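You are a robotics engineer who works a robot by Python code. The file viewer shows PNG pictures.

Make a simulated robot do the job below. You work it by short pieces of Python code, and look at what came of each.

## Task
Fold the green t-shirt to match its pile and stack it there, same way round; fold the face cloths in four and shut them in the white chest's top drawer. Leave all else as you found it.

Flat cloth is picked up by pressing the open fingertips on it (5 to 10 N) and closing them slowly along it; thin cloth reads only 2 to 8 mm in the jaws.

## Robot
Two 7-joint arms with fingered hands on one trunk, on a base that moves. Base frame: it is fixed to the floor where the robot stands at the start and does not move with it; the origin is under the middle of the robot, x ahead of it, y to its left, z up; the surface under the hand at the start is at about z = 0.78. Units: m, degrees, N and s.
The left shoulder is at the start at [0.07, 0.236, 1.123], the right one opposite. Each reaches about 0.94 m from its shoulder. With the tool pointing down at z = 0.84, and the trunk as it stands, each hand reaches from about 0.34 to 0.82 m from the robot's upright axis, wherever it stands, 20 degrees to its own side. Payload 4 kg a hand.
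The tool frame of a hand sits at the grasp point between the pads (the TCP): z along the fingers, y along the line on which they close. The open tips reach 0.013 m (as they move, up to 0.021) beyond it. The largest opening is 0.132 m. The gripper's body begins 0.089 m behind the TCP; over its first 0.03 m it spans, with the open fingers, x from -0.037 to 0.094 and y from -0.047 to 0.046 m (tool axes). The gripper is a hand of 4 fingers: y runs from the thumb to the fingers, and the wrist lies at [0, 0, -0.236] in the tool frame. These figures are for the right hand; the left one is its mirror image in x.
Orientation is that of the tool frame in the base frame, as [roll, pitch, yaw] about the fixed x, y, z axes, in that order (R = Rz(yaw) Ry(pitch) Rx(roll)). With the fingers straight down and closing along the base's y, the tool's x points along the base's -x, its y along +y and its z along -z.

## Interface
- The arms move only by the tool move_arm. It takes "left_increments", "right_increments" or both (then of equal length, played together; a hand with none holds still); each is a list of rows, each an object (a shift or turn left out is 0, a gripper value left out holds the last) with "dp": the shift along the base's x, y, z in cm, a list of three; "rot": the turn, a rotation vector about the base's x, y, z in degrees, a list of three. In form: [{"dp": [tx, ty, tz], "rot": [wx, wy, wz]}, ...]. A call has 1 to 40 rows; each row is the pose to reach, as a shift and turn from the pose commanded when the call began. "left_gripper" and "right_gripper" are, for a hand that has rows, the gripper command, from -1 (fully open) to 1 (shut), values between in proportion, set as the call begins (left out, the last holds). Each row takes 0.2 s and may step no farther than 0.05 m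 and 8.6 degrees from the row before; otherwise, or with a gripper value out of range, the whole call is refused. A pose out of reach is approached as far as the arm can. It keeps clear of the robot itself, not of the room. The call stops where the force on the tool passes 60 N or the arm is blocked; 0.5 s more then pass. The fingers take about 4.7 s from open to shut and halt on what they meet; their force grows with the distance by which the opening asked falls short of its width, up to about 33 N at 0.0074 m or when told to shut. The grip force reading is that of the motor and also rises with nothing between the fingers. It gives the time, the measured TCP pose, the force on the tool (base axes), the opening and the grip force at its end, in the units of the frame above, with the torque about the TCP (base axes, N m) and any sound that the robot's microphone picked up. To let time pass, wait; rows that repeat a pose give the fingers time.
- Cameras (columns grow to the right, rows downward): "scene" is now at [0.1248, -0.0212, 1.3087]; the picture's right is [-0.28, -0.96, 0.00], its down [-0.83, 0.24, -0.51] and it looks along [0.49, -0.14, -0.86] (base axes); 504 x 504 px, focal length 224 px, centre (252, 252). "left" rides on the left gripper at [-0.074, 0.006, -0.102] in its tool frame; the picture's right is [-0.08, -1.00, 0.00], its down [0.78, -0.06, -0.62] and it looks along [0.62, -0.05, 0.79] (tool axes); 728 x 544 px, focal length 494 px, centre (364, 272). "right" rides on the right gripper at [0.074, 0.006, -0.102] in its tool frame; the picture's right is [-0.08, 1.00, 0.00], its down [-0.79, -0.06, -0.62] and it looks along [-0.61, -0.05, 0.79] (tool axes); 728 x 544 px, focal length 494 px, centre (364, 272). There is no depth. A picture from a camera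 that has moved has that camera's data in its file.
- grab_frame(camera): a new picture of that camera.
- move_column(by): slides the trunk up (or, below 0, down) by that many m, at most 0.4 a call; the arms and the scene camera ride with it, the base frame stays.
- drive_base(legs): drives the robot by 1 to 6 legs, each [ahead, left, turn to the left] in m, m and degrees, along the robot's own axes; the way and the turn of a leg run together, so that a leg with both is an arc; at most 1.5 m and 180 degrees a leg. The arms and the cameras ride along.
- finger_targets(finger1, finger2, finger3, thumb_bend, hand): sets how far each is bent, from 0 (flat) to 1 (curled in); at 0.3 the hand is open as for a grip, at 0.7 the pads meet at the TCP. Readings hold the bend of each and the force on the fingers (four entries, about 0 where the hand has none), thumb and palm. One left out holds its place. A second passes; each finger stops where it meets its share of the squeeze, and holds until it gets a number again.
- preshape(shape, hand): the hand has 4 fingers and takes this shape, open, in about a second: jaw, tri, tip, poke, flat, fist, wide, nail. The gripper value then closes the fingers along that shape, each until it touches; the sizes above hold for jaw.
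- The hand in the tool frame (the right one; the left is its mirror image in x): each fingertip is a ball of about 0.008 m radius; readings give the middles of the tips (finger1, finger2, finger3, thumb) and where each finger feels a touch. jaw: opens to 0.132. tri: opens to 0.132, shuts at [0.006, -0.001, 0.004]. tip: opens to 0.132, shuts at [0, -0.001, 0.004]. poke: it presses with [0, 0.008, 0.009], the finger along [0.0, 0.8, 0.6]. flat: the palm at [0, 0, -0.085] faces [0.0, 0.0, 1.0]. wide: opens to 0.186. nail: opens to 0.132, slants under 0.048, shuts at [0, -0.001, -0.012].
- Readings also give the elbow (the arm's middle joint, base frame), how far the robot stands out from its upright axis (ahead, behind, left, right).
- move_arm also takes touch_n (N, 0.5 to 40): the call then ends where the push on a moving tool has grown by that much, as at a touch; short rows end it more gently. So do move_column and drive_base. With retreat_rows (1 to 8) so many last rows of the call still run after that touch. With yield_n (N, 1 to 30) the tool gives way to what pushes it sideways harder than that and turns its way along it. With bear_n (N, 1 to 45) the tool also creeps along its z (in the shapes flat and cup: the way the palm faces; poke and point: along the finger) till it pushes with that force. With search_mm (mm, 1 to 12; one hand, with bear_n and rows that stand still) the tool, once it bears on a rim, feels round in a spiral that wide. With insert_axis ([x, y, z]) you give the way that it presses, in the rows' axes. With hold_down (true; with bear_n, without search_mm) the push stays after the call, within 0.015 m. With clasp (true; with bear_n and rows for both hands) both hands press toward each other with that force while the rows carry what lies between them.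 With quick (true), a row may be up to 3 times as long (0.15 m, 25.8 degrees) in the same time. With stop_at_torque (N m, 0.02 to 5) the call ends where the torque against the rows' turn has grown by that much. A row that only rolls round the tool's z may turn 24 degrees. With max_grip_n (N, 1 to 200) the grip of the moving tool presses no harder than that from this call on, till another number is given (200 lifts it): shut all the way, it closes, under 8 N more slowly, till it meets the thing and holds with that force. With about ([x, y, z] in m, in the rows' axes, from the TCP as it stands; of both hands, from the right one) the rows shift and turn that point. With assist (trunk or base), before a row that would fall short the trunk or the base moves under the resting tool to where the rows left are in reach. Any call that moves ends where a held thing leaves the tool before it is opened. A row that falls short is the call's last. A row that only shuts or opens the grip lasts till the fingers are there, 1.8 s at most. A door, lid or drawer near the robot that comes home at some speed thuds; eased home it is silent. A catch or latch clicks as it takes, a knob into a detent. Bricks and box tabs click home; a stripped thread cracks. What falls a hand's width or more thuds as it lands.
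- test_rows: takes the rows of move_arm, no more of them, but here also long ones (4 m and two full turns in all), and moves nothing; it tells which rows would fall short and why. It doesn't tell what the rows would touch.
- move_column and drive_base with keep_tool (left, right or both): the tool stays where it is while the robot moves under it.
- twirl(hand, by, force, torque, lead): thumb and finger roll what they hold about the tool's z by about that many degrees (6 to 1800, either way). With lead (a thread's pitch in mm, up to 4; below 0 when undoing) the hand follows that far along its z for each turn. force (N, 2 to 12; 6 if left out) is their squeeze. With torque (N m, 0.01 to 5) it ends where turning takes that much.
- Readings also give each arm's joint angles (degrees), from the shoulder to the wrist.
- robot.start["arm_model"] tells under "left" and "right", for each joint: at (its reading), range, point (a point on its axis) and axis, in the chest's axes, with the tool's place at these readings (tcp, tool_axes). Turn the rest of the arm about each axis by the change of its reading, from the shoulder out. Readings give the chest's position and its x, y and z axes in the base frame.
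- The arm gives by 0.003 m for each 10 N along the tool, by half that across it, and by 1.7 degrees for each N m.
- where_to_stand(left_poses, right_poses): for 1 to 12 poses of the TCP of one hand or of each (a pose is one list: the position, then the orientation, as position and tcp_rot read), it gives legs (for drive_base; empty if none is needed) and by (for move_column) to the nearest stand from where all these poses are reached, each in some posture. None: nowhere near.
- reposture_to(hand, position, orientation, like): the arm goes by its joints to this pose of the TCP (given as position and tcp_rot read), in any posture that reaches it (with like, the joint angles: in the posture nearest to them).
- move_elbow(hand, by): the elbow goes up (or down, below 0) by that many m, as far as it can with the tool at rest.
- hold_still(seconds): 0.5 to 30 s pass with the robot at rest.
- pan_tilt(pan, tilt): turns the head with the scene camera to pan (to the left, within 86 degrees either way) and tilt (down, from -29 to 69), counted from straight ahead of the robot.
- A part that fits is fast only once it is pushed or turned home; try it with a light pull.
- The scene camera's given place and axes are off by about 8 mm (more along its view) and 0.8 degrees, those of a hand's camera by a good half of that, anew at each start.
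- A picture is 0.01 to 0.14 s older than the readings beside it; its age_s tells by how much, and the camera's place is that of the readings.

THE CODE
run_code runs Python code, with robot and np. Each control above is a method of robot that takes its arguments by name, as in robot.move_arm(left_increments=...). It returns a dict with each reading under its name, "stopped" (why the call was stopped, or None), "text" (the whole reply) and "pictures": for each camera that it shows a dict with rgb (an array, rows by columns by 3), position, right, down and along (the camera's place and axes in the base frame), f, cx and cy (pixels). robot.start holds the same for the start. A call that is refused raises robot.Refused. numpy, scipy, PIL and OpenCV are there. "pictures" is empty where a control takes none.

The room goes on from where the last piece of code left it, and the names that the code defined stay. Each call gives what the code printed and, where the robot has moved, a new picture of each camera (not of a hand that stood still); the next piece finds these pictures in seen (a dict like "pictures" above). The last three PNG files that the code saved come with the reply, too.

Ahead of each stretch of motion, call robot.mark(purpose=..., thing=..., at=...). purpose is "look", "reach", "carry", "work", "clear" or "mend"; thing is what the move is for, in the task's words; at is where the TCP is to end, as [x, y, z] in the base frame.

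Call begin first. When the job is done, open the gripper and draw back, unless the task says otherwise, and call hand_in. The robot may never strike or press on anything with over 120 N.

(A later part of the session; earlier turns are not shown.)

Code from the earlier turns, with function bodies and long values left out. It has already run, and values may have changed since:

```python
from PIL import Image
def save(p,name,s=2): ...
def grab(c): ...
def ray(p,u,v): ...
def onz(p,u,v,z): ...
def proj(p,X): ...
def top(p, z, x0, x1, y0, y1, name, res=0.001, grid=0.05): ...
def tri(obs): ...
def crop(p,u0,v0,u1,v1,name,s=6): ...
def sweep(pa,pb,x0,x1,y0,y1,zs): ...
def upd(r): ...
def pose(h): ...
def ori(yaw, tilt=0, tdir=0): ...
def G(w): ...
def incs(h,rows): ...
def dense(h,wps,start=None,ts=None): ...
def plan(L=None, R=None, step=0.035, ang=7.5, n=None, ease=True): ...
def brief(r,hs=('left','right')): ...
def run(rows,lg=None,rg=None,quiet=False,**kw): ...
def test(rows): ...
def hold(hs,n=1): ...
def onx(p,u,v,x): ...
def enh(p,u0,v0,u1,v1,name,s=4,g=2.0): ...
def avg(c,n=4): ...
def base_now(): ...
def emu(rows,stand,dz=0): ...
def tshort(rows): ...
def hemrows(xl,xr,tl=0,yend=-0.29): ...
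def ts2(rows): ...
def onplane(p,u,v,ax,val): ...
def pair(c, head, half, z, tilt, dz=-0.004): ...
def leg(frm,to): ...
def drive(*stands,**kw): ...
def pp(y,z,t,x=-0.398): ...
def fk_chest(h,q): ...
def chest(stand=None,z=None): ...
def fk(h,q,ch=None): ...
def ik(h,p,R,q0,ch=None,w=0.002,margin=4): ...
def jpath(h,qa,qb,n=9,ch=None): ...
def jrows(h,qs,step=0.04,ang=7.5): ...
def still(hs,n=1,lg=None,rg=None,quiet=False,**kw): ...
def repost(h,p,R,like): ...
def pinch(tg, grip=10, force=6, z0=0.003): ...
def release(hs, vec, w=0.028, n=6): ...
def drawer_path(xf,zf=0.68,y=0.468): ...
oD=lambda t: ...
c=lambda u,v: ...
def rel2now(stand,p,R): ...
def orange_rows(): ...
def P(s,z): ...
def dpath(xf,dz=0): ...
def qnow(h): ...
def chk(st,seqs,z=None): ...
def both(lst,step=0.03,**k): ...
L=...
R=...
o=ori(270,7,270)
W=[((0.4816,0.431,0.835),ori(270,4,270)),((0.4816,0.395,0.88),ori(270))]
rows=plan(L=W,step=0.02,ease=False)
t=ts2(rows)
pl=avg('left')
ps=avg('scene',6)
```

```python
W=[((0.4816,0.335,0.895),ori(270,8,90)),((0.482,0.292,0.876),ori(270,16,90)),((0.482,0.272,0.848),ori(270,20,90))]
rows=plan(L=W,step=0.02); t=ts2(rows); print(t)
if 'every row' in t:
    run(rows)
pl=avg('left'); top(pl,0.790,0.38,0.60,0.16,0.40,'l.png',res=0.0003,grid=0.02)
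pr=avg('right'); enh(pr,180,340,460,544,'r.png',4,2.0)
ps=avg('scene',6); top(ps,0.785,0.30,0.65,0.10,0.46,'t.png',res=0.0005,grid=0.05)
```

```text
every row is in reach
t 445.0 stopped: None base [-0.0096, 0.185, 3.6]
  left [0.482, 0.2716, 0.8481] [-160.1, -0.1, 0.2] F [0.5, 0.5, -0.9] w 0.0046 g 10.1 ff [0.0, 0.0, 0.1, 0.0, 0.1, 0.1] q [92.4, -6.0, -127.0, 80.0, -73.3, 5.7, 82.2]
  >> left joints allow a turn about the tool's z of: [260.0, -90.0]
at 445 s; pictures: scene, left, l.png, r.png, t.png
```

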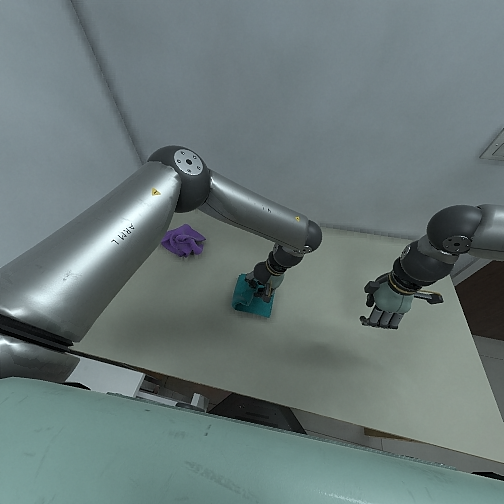

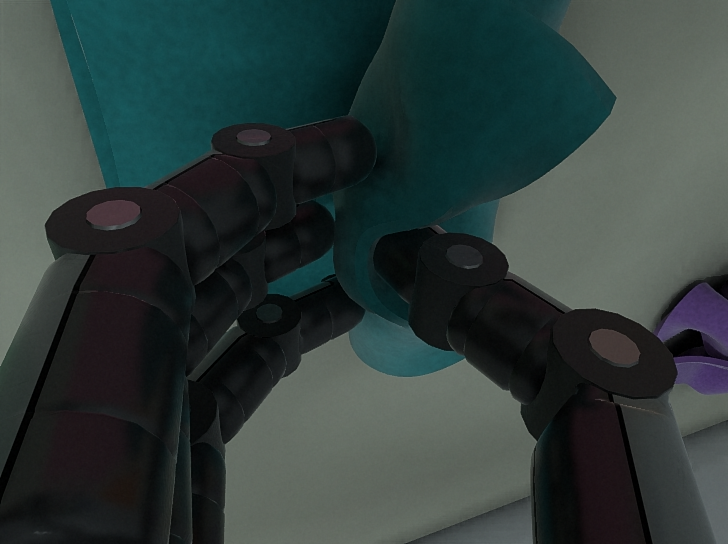

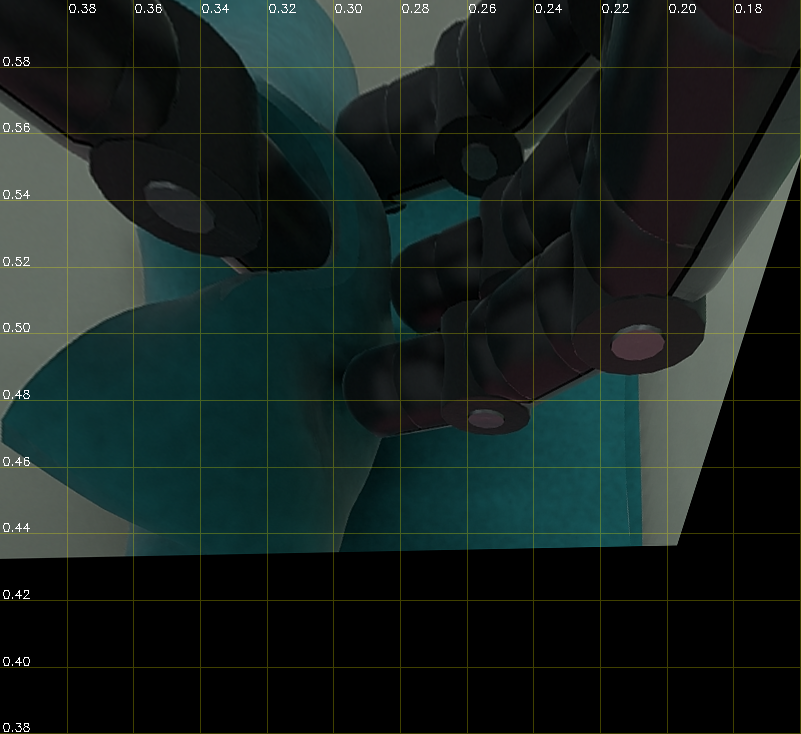

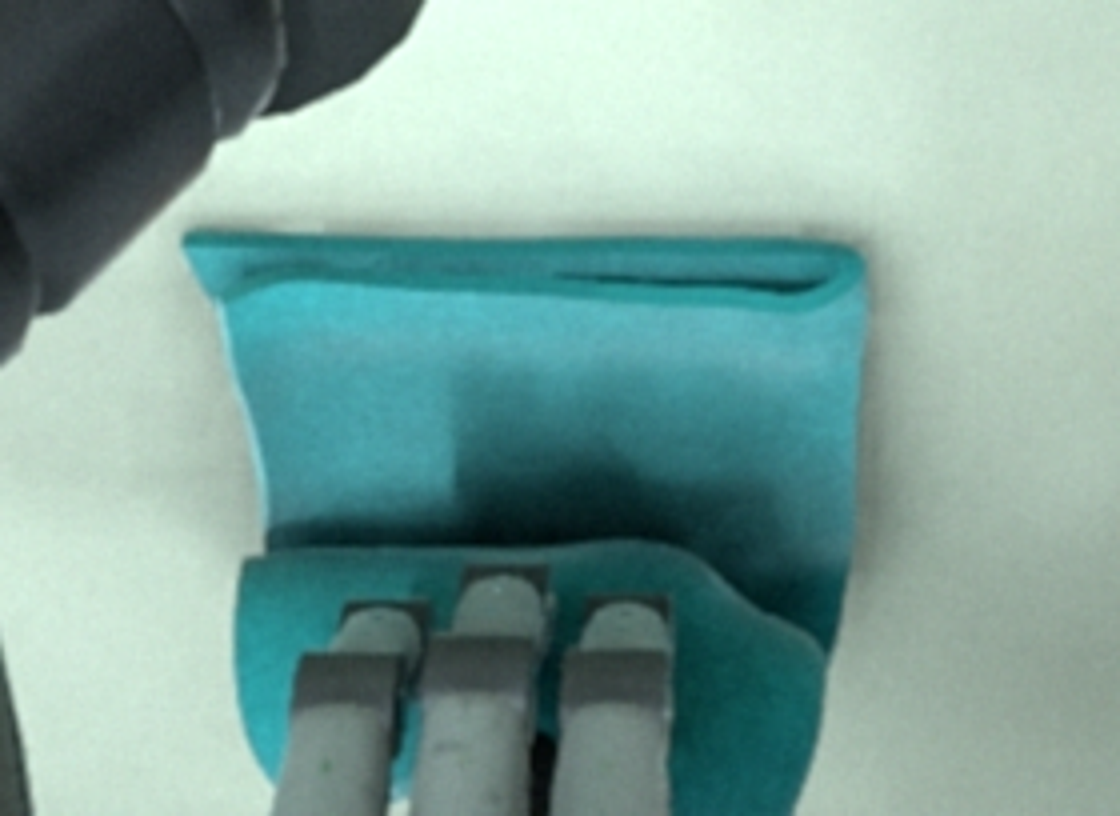

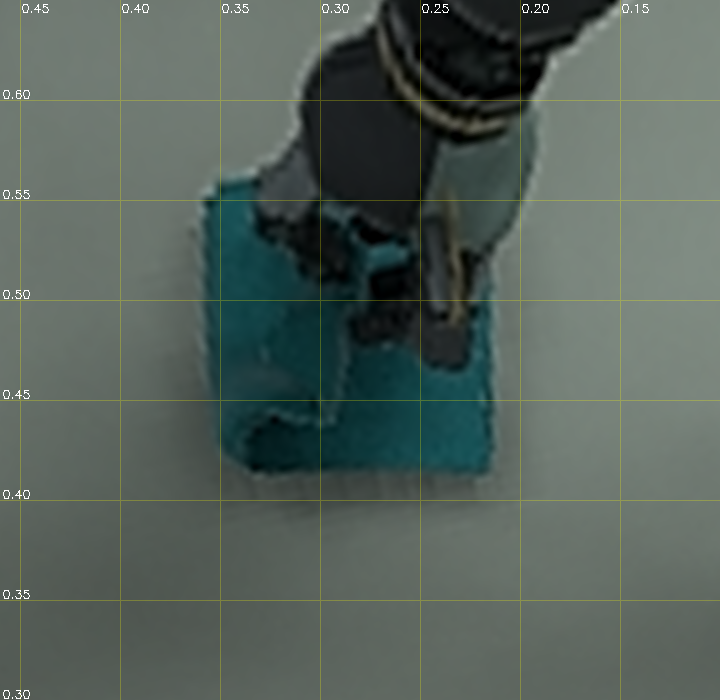

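```python
W=[((0.482,0.264,0.832),ori(270,23,90)),((0.482,0.257,0.817),ori(270,26,90))]
rows=plan(L=W,step=0.012); t=ts2(rows); print(t)
if 'every row' in t:
    run(rows)
pl=avg('left'); top(pl,0.797,0.38,0.60,0.16,0.40,'l.png',res=0.0003,grid=0.02)
ps=avg('scene',6); top(ps,0.79,0.30,0.65,0.10,0.46,'t.png',res=0.0005,grid=0.05)
```

```text
every row is in reach
t 446.4 stopped: None base [-0.0096, 0.185, 3.6]
  left [0.4824, 0.2575, 0.8168] [-154.0, 0.0, 0.0] F [0.1, 0.1, -0.4] w 0.0046 g 9.6 ff [0.1, 0.0, 0.0, 0.1, 0.1, 0.0] q [86.3, -15.7, -131.8, 66.5, -76.5, 7.8, 79.7]
  >> left joints allow a turn about the tool's z of: [260.0, -90.0]
at 446 s; pictures: scene, left, l.png, t.png
```

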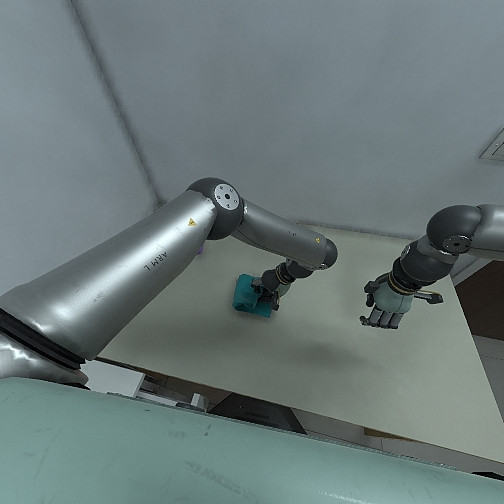

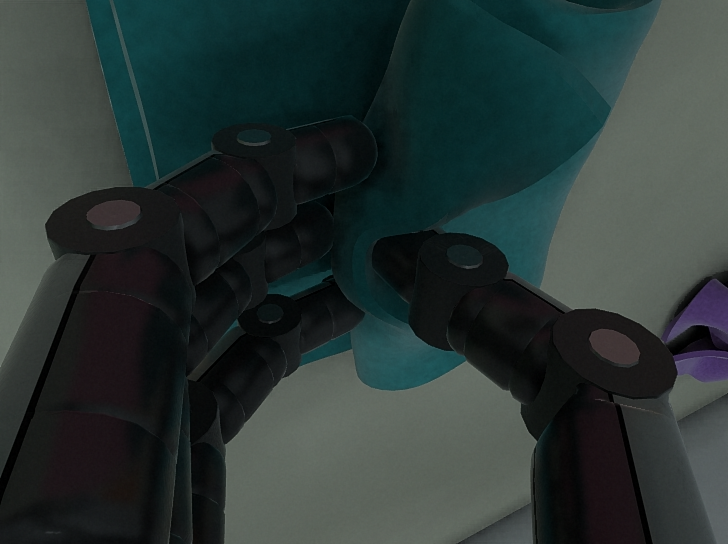

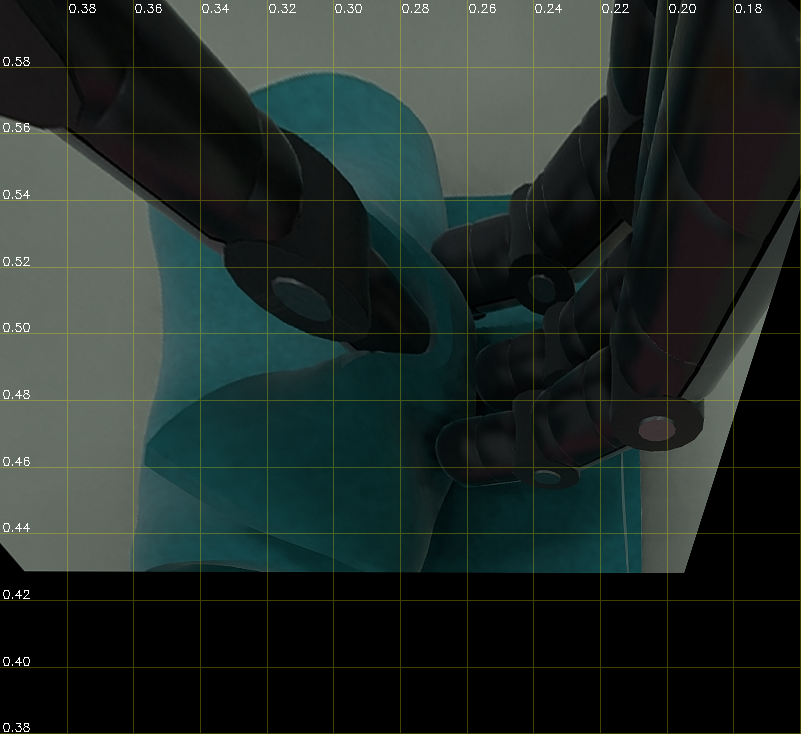

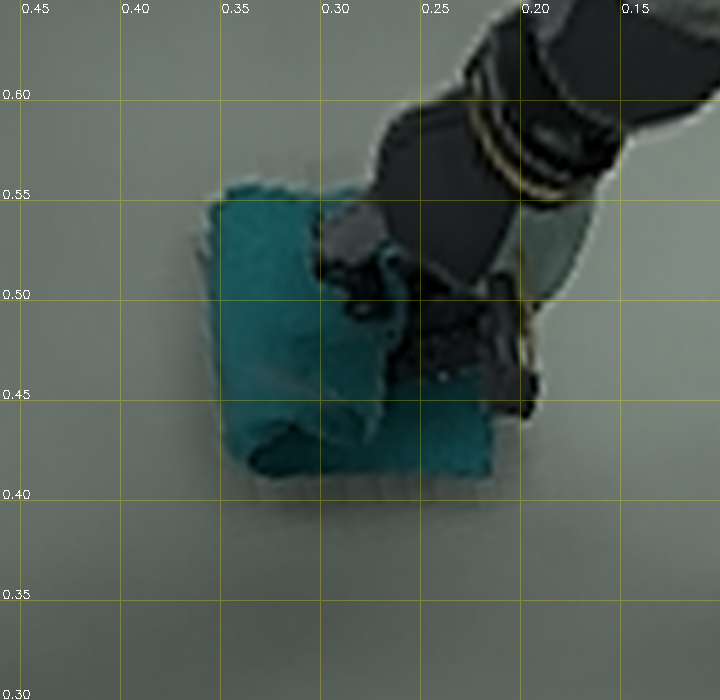

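```python
robot.mark(purpose='clear',thing='face cloths (teal)',at=[0.482,0.19,0.83])
p0=pose('left')[0]; u=np.array([0,-1.,0])
rows={'left':[(p0+u*0.02*(i+1)/7+[0,0,0.002*(i+1)/7],ori(270,26-7*(i+1)/7,90)) for i in range(7)]}
t=ts2(rows); print(t)
if 'every row' in t:
    run(rows,lg=G(0.028))
pl=avg('left'); enh(pl,50,0,700,460,'l.png',2,2.2)
ps=avg('scene',6); top(ps,0.79,0.30,0.65,0.10,0.46,'t.png',res=0.0005,grid=0.05)
```

```text
every row is in reach
t 448.1 stopped: None base [-0.0096, 0.185, 3.6]
  left [0.4819, 0.2372, 0.8186] [-160.9, 0.0, -0.1] F [0.3, 0.1, -0.8] w 0.0277 g 0.0 ff [0.0, 0.0, 0.0, 0.1, 0.1, 0.0] q [87.6, -11.5, -127.9, 71.5, -72.4, 5.9, 80.5]
  >> left joints allow a turn about the tool's z of: [260.0, -100.0]
at 448 s; pictures: scene, left, l.png, t.png
```

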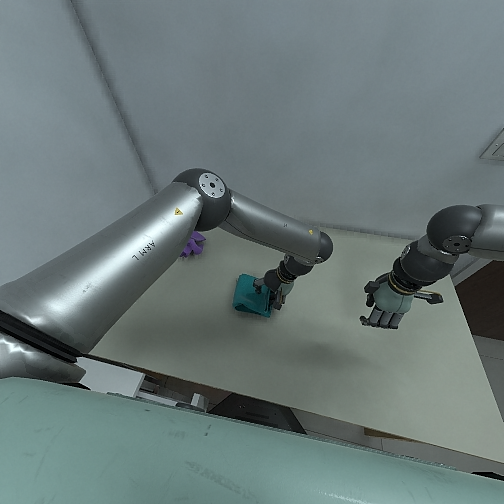

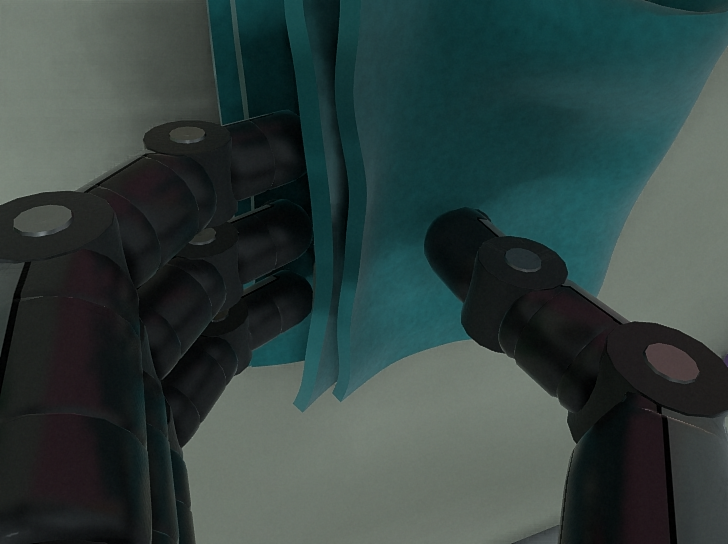

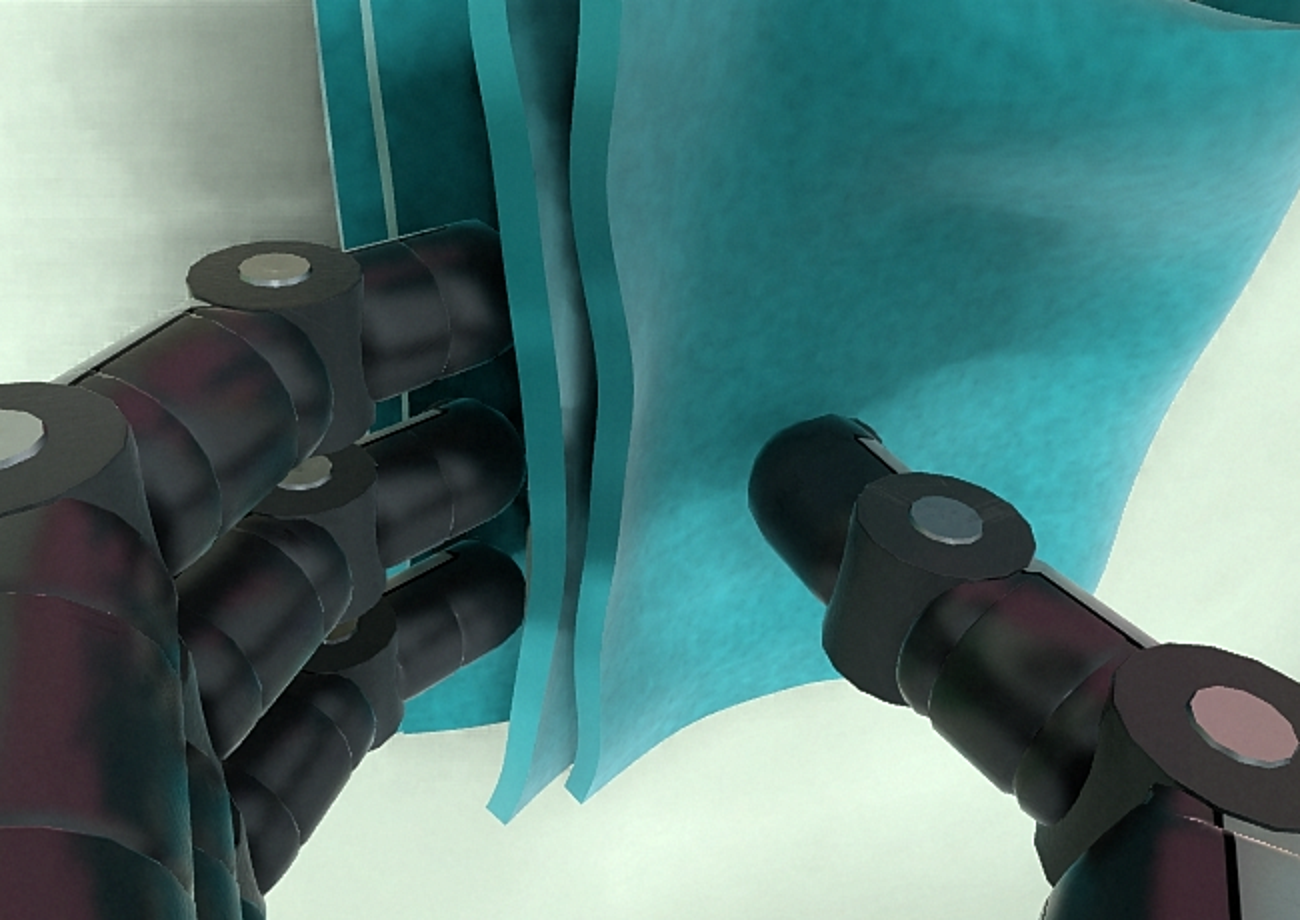

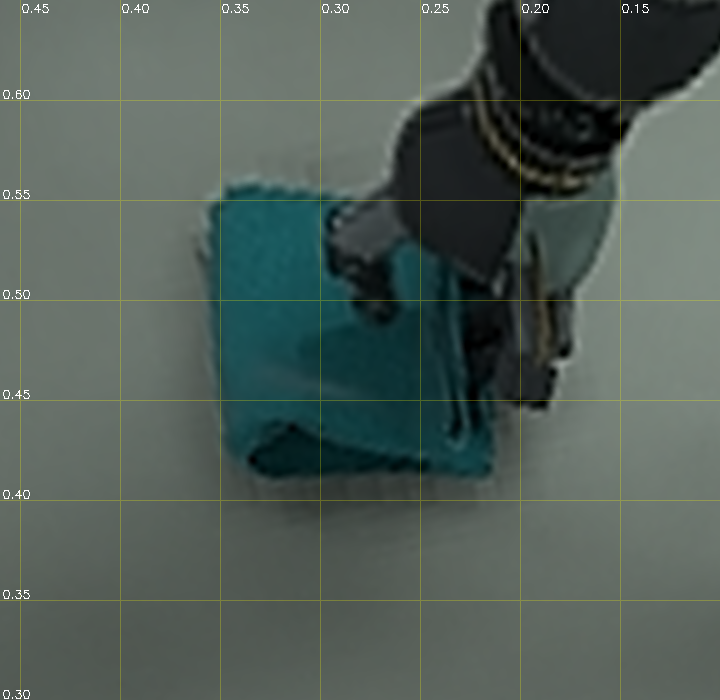

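```python
W=[((0.482,0.208,0.821),ori(270,12,90)),((0.482,0.198,0.845),ori(270,6,90)),((0.482,0.25,0.878),ori(270)),((0.482,0.325,0.872),ori(270,10,270))]
rows=plan(L=W,step=0.02); t=ts2(rows); print(t)
if 'every row' in t:
    run(rows,lg=G(0.04))
pl=avg('left'); top(pl,0.797,0.40,0.60,0.18,0.40,'l.png',res=0.0003,grid=0.02)
pr=avg('right'); enh(pr,180,340,460,544,'r.png',4,2.0)
ps=avg('scene',6); top(ps,0.79,0.30,0.65,0.10,0.46,'t.png',res=0.0005,grid=0.05)
```

```text
every row is in reach
t 450.9 stopped: None base [-0.0096, 0.185, 3.6]
  left [0.4815, 0.3256, 0.8716] [169.9, 0.2, -0.1] F [0.4, 0.3, -0.9] w 0.0393 g 0.0 ff [0.0, 0.0, 0.1, 0.0, 0.0, 0.0] q [95.5, 29.7, -122.0, 101.6, -51.1, 3.1, 66.7]
  >> left joints allow a turn about the tool's z of: [250.0, -110.0]
at 451 s; pictures: scene, left, l.png, r.png, t.png
```

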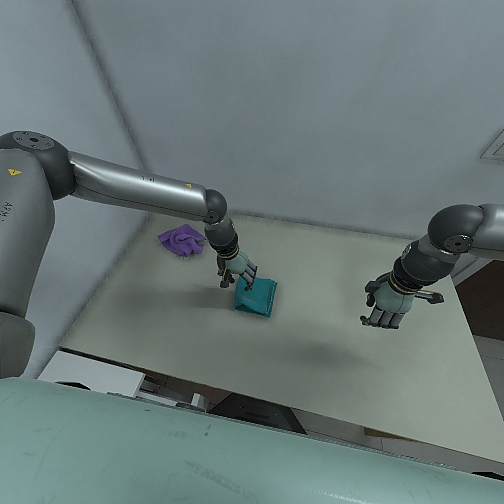

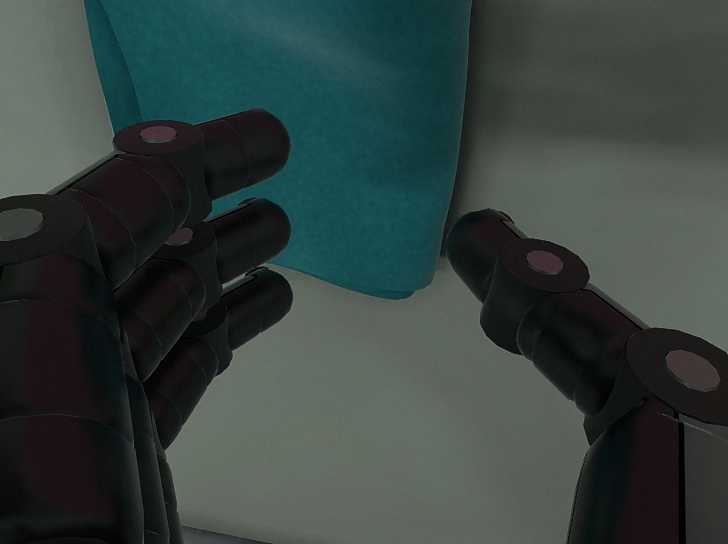

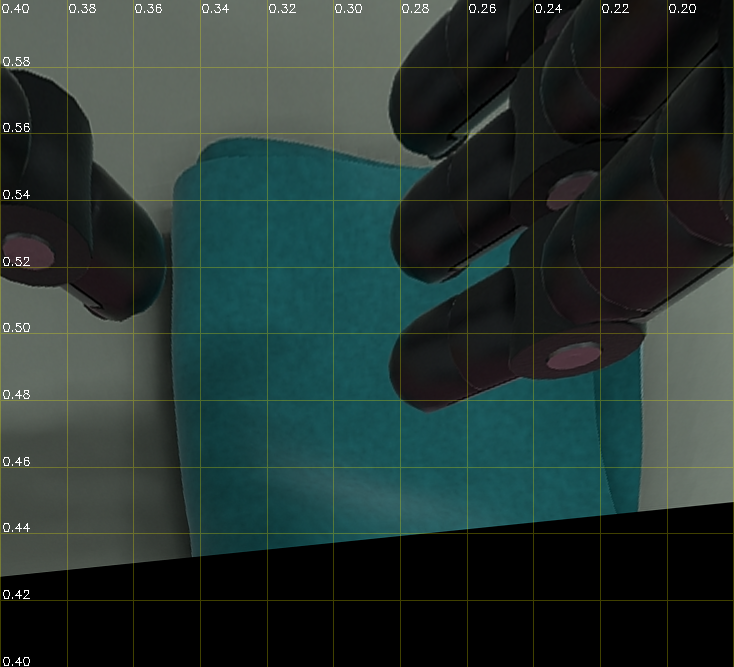

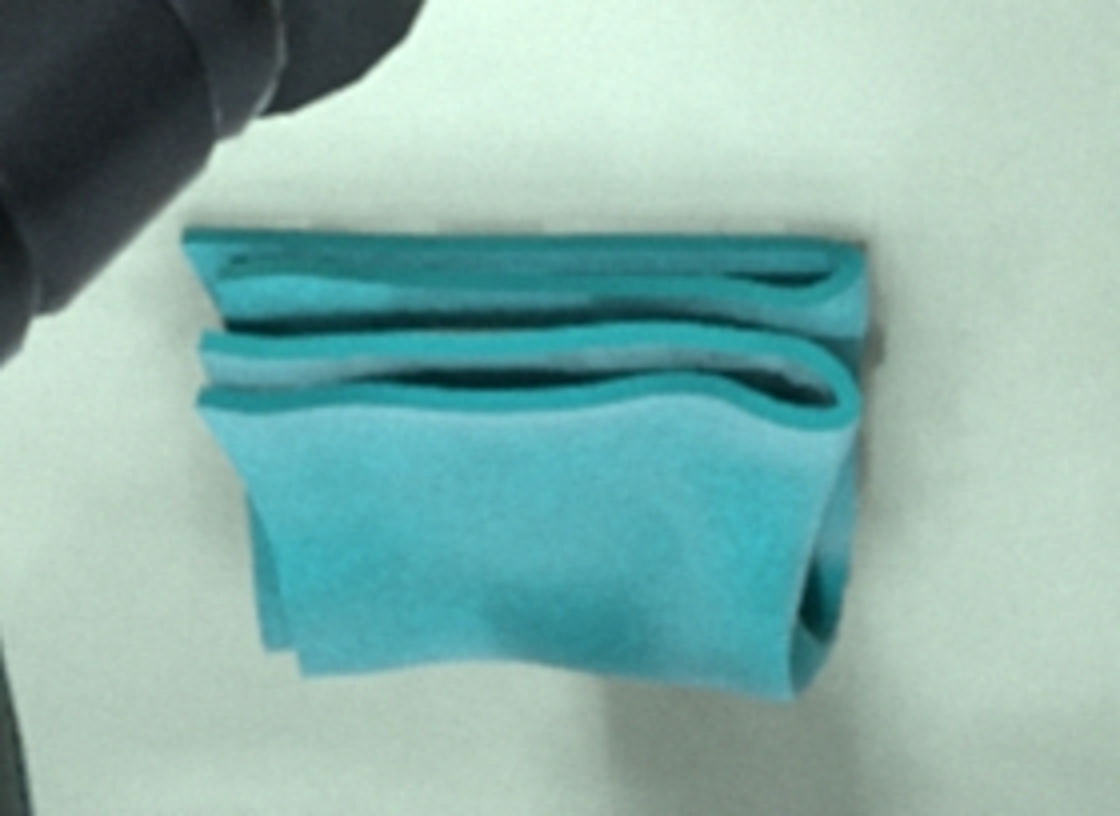

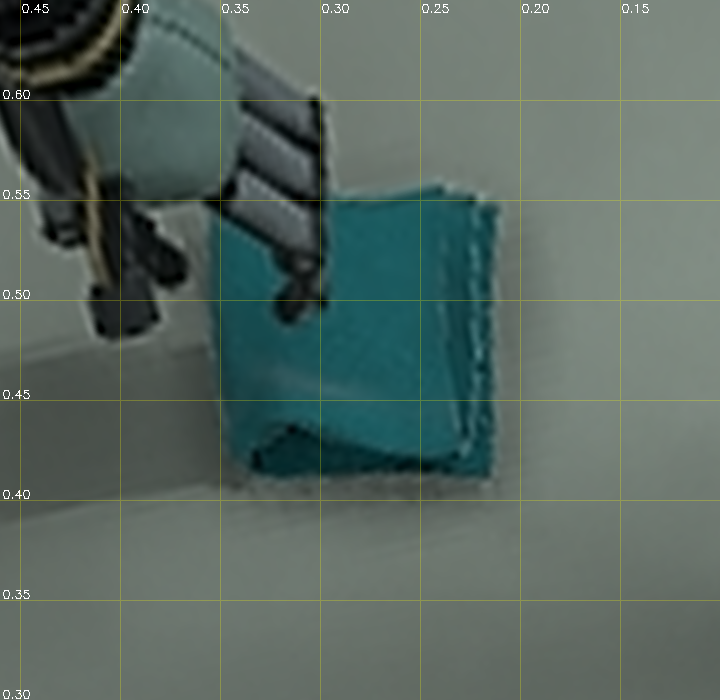

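```python
robot.mark(purpose='reach',thing='face cloths (teal)',at=[0.483,0.329,0.805])
o=ori(272,12,272)
rows=plan(L=[((0.483,0.329,0.832),o),((0.483,0.329,0.808),o)],step=0.022); t=ts2(rows); print(t)
if 'every row' in t:
    run(rows,quiet=True)
    r=still(('left',),5,bear_n=6)
    r=still(('left',),1,lg=1,bear_n=6,max_grip_n=10); print(r['left_fingertips'])
pl=avg('left'); enh(pl,150,0,700,460,'l.png',2,2.2)
pr=avg('right'); enh(pr,180,340,460,544,'r.png',4,2.0)
```

```text
every row is in reach
t 454.4 stopped: None base [-0.0096, 0.185, 3.6]
  left [0.484, 0.3278, 0.805] [168.0, 0.0, 1.8] F [0.1, 2.3, 3.2] w 0.0396 g 0.1 ff [0.0, 0.1, 0.0, 0.0, 0.0, 0.2] q [86.9, 28.9, -123.0, 94.6, -45.0, 0.0, 62.4]
  >> left joints allow a turn about the tool's z of: [240.0, -120.0]
t 456.9 stopped: None base [-0.0096, 0.185, 3.6]
  left [0.4842, 0.3239, 0.8058] [167.7, -0.1, 1.7] F [1.3, -3.4, 5.6] w 0.0132 g 10.3 ff [0.0, 0.0, 0.0, 0.0, 0.0, 0.0] q [86.8, 28.9, -122.8, 94.6, -44.8, 0.0, 62.5]
  >> left joints allow a turn about the tool's z of: [240.0, -120.0]
[[-0.0228, 0.0159, 0.0044], [0.0003, 0.0178, 0.0043], [0.023, 0.0156, 0.0052], [0.0002, -0.0081, 0.0017]]
at 457 s; pictures: scene, left, l.png, r.png
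```

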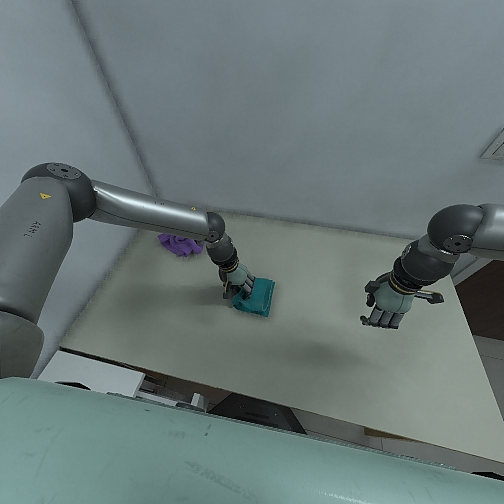

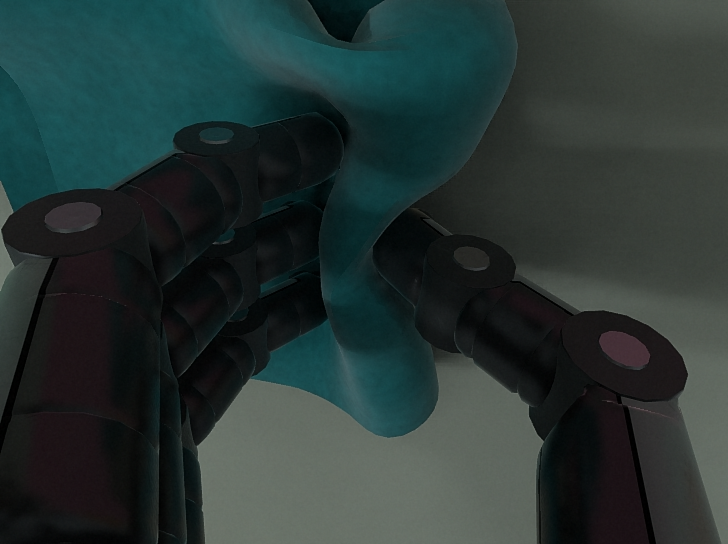

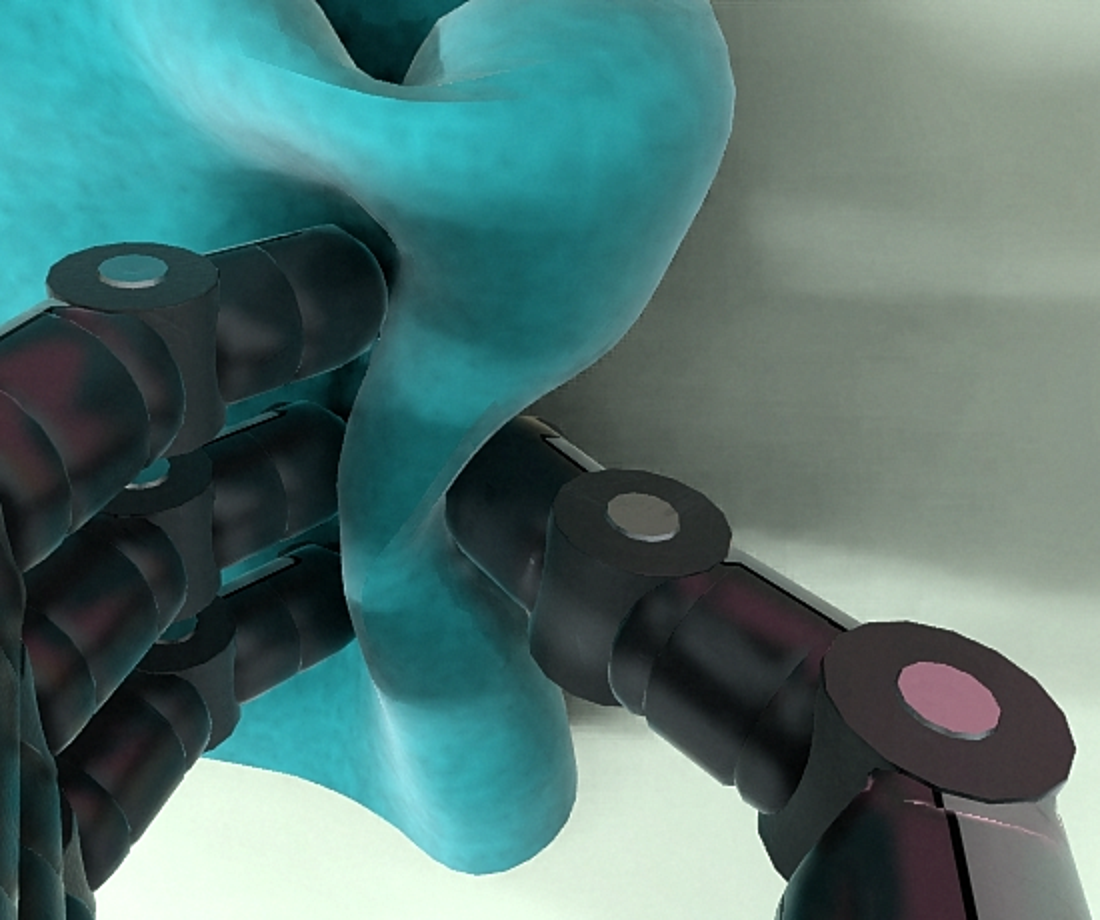

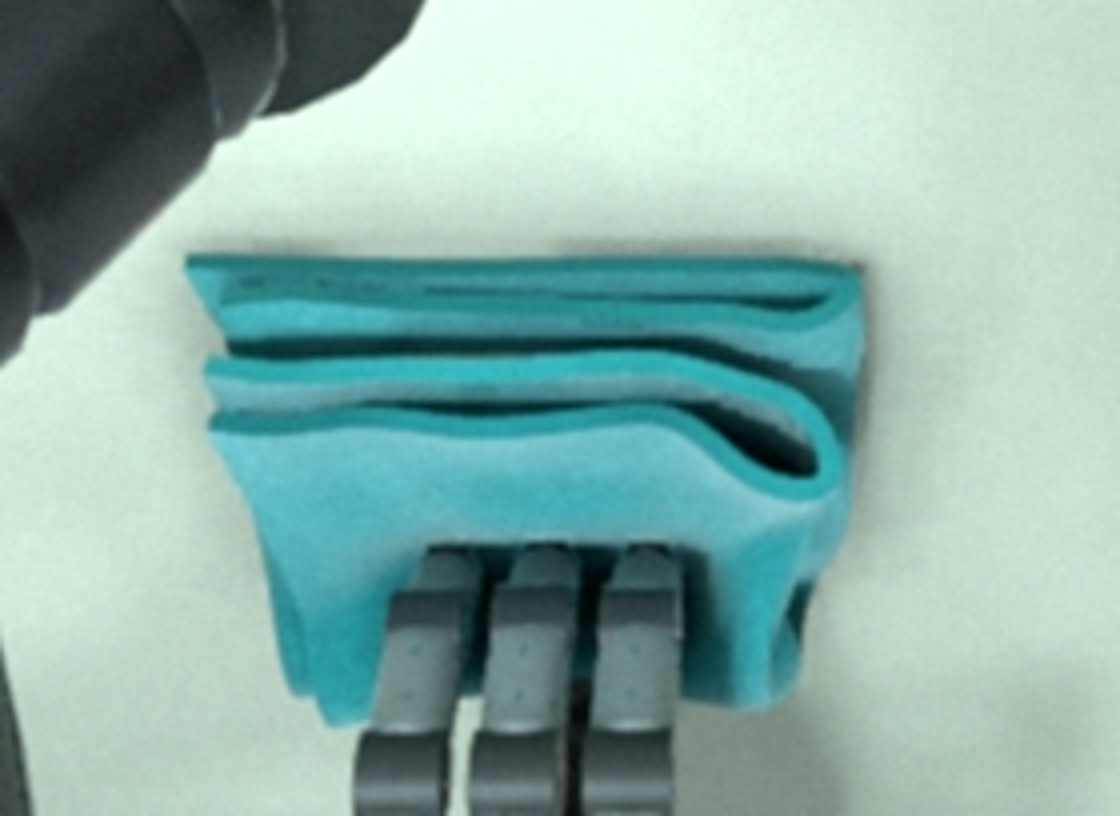

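```python
oE=lambda t:ori(360,t,0)
def epath(xf,dz=0):
    return [((xf+0.10,0.464,0.90),oE(12)),((xf+0.098,0.464,0.765+dz),oE(14)),((xf+0.078,0.465,0.728+dz),oE(18)),((xf+0.03,0.468,0.703+dz),oE(22)),((xf+0.014,0.48,0.687+dz),oE(22)),((xf,0.482,0.664+dz),oE(22))]
seq=[((0.35,0.42,0.96),ori(320,15,320)),((0.2,0.45,0.95),oE(12))]+epath(-0.023)+[((-0.06,0.48,0.70),oE(20)),((-0.05,0.47,0.80),oE(12))]
for st in [(-0.04,0.13,40),(-0.06,0.10,45),(-0.05,0.12,30)]:
    chk(st,(('left',seq,qnow('left')),))
```

```text
(-0.04, 0.13, 40) None
  l (0.35, 0.42, 0.96) [  98.   18. -109.  103.  -58.    3.   95.] 0.0 0.0
  l (0.2, 0.45, 0.95) [ 100.   32. -113.  132.  -65.  -15.  147.] 0.0 0.0
  l (0.07700000000000001, 0.464, 0.9) [ 63.  55. -87. 140. -80. -29. 130.] 0.015 3.5
  l (0.07500000000000001, 0.464, 0.765) [ 47.  58. -98. 126. -43. -47.  95.] 0.0 0.0
  l (0.055, 0.465, 0.728) [  41.   62. -104.  123.  -18.  -45.   74.] 0.0 0.0
  l (0.006999999999999999, 0.468, 0.703) [  33.   67. -109.  120.    4.  -38.   56.] 0.0 0.0
  l (-0.009, 0.48, 0.687) [  32.   68. -110.  117.    6.  -34.   55.] 0.0 0.0
  l (-0.023, 0.482, 0.664) [  30.   66. -111.  112.   10.  -31.   54.] 0.0 0.0
  l (-0.06, 0.48, 0.7) [  30.   74. -112.  120.   10.  -32.   51.] 0.0 0.0
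  l (-0.05, 0.47, 0.8) [  42.   82. -105.  139.  -25.  -46.   74.] 0.0 0.0
(-0.06, 0.1, 45) None
  l (0.35, 0.42, 0.96) [  97.   11. -109.   91.  -58.    8.   87.] 0.0 0.0
  l (0.2, 0.45, 0.95) [  98.   29. -110.  123.  -64.  -11.  136.] 0.0 0.0
  l (0.07700000000000001, 0.464, 0.9) [  93.   47. -119.  137.  -60.  -25.  127.] 0.0 0.0
  l (0.07500000000000001, 0.464, 0.765) [  76.   45. -127.  120.  -35.  -36.  104.] 0.0 0.0
  l (0.055, 0.465, 0.728) [  70.   49. -132.  117.  -18.  -37.   89.] 0.0 0.0
  l (0.006999999999999999, 0.468, 0.703) [  64.   55. -138.  116.    1.  -34.   72.] 0.0 0.0
  l (-0.009, 0.48, 0.687) [  63.   56. -139.  113.    4.  -31.   70.] 0.0 0.0
  l (-0.023, 0.482, 0.664) [  60.   55. -140.  109.    8.  -29.   68.] 0.0 0.0
  l (-0.06, 0.48, 0.7) [  64.   64. -142.  117.    5.  -30.   64.] 0.0 0.0
  l (-0.05, 0.47, 0.8) [  84.   67. -141.  135.  -29.  -38.   87.] 0.0 0.0
(-0.05, 0.12, 30) None
  l (0.35, 0.42, 0.96) [ 100.   31. -111.  110.  -57.    0.   98.] 0.0 0.0
  l (0.2, 0.45, 0.95) [ 102.   44. -117.  138.  -65.  -18.  149.] 0.0 0.0
  l (0.07700000000000001, 0.464, 0.9) [ 42.  67. -66. 140. -80. -27. 124.] 0.026 6.5
  l (0.07500000000000001, 0.464, 0.765) [ 24.  69. -78. 129. -37. -48.  89.] 0.0 0.0
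  l (0.055, 0.465, 0.728) [ 17.  71. -83. 125. -11. -45.  68.] 0.0 0.0
  l (0.006999999999999999, 0.468, 0.703) [  8.  73. -89. 121.  12. -36.  53.] 0.0 0.0
  l (-0.009, 0.48, 0.687) [  7.  73. -90. 117.  13. -32.  52.] 0.0 0.0
  l (-0.023, 0.482, 0.664) [  6.  71. -91. 112.  16. -29.  52.] 0.0 0.0
  l (-0.06, 0.48, 0.7) [  3.  78. -92. 120.  19. -30.  50.] 0.0 0.0
  l (-0.05, 0.47, 0.8) [ 10.  90. -85. 140.  -7. -44.  66.] 0.001 0.1
at 457 s; pictures: none, as the robot has not moved
```

```python
robot.mark(purpose='carry',thing='face cloths (teal)',at=[-0.023,0.482,0.664])
st=(-0.05,0.055,52)
chk(st,(('left',seq[1:],qnow('left')),))
# hand pose (relative to the base) that will end over the drawer's right end after the drive
def at_now(stand,p,R):
    return rel2now(stand,np.array(p,float),R)
pt,Rt=at_now(st,(0.10,0.464,0.95),oE(12)); print(pt,Rt.as_euler('xyz',degrees=True))
rows=plan(L=[((0.484,0.318,0.84),ori(273,12,273)),((0.478,0.295,0.90),ori(282,12,282)),(pt,Rt)],step=0.025); t=ts2(rows); print(t)
if 'every row' in t:
    r=run(rows); print(r['left_fingertips'])
pr=avg('right'); Image.fromarray(np.clip(pr['rgb']*1.6,0,255).astype(np.uint8)).save('r.png')
ps=avg('scene',6); enh(ps,170,230,320,360,'s.png',7,1.8)
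```

```text
(-0.05, 0.055, 52) None
  l (0.2, 0.45, 0.95) [  98.   26. -111.  115.  -62.   -7.  125.] 0.0 0.0
  l (0.07700000000000001, 0.464, 0.9) [  95.   45. -119.  128.  -57.  -18.  115.] 0.0 0.0
  l (0.07500000000000001, 0.464, 0.765) [  78.   42. -126.  113.  -36.  -27.   98.] 0.0 0.0
  l (0.055, 0.465, 0.728) [  73.   45. -129.  111.  -23.  -28.   86.] 0.0 0.0
  l (0.006999999999999999, 0.468, 0.703) [  68.   53. -134.  110.   -8.  -26.   73.] 0.0 0.0
  l (-0.009, 0.48, 0.687) [  67.   53. -135.  106.   -6.  -22.   70.] 0.0 0.0
  l (-0.023, 0.482, 0.664) [  64.   53. -136.  103.   -2.  -21.   68.] 0.0 0.0
  l (-0.06, 0.48, 0.7) [  69.   61. -138.  111.   -6.  -22.   66.] 0.0 0.0
  l (-0.05, 0.47, 0.8) [  86.   63. -136.  127.  -35.  -28.   85.] 0.0 0.0
[0.39583835 0.34437611 0.95      ] [168.    0.   41.6]
every row is in reach
t 459.6 stopped: None base [-0.0096, 0.185, 3.6]
  left [0.3952, 0.3476, 0.9472] [168.2, 0.0, 41.8] F [0.4, 0.2, -0.9] w 0.0116 g 10.1 ff [0.0, 0.1, 0.0, 0.0, 0.0, 0.0] q [99.2, 43.7, -113.6, 130.8, -62.5, -12.4, 121.3]
  >> left joints allow a turn about the tool's z of: [300.0, -50.0]
[[-0.0229, 0.0122, 0.0038], [0.0003, 0.0178, 0.0043], [0.0227, 0.013, 0.005], [0.0002, -0.0081, 0.0017]]
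at 460 s; pictures: scene, left, r.png, s.png
```

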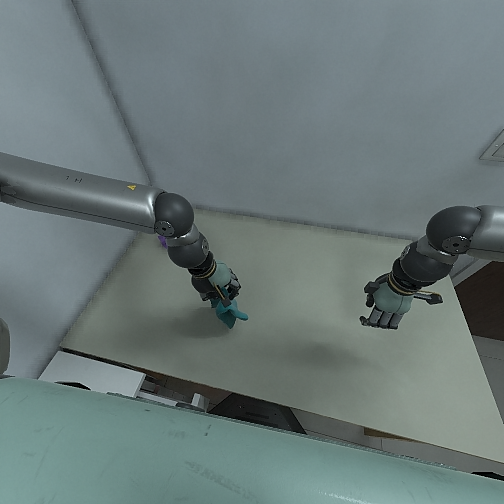

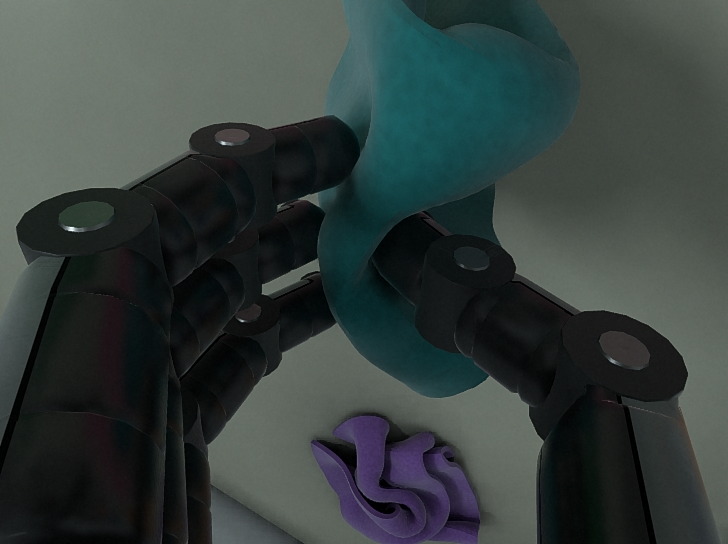

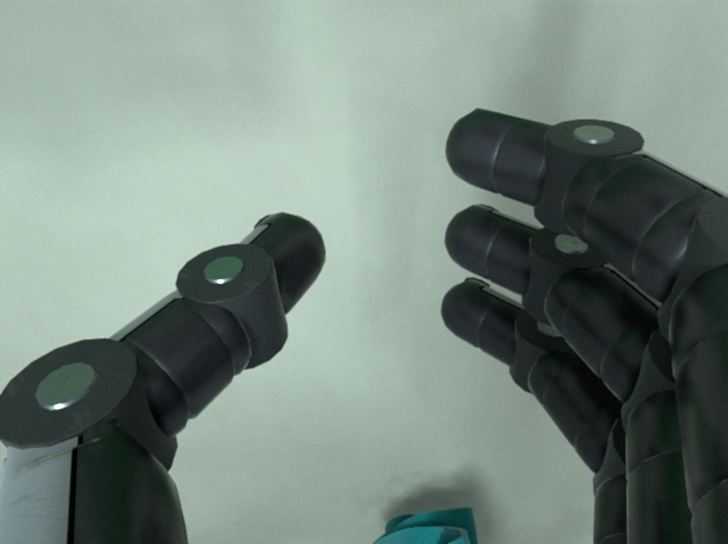

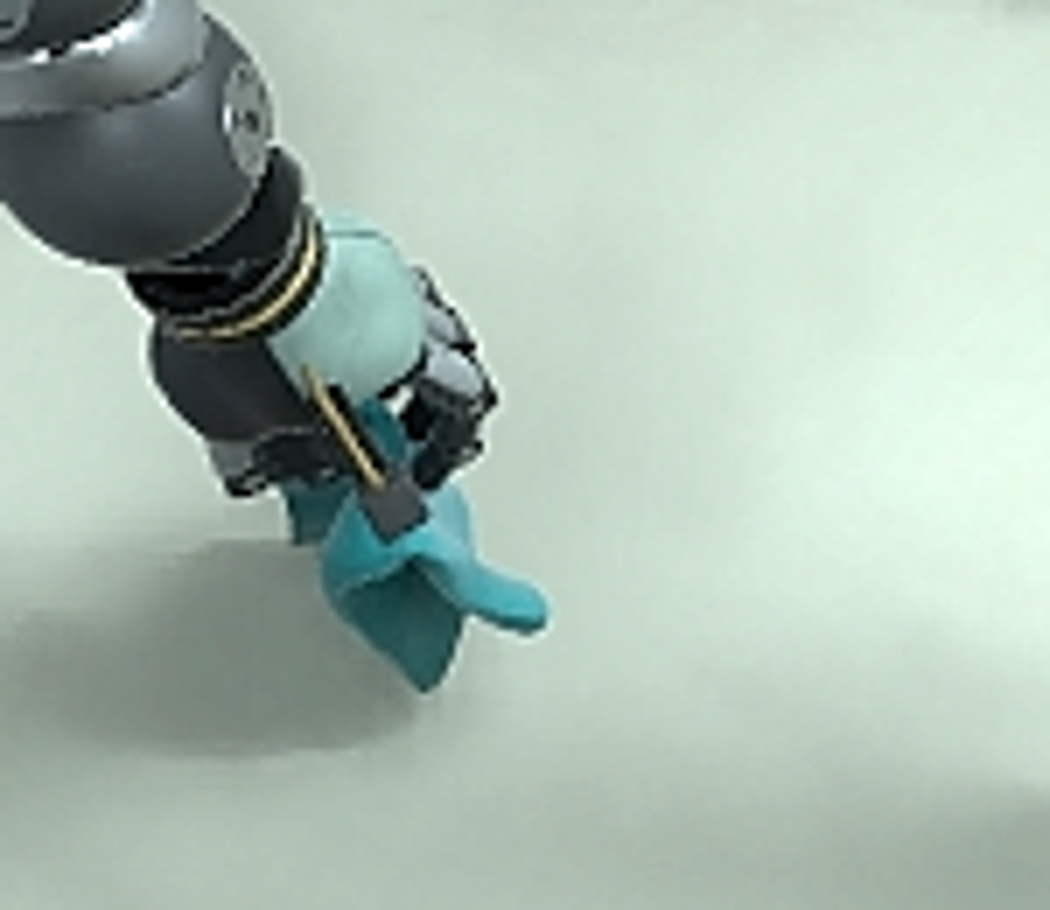

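```python
PU1=avg('left',10); PU2=avg('scene',10)
r=drive(st)
ps=avg('scene',6); top(ps,0.625,-0.26,0.20,0.34,0.64,'t.png',res=0.0005,grid=0.02)
enh(ps,130,250,330,400,'s.png',5,1.6)
enh(PU1,290,395,500,544,'p.png',5,2.2)
```

```text
legs [[-0.099, -0.099, 48.4]]
t 464.1 stopped: None base [-0.0541, 0.0509, 52.2]
  left [0.0933, 0.4654, 0.9468] [168.3, 0.1, 90.5] F [0.2, 0.7, -1.4] w 0.0116 g 9.8 ff [0.0, 0.1, 0.0, 0.0, 0.1, 0.0] q [99.2, 43.7, -113.5, 130.6, -62.4, -12.3, 121.2]
  right [0.4146, 0.2291, 0.9401] [-179.9, -0.1, -37.0] F [0.1, 0.2, -0.2] w 0.0281 g 0.1 ff [0.1, 0.0, 0.0, 0.1, 0.1, 0.0] q [107.8, 51.5, -124.7, 123.7, -66.8, -2.2, -22.1]
at 464 s; pictures: scene, right, left, t.png, s.png, p.png
```

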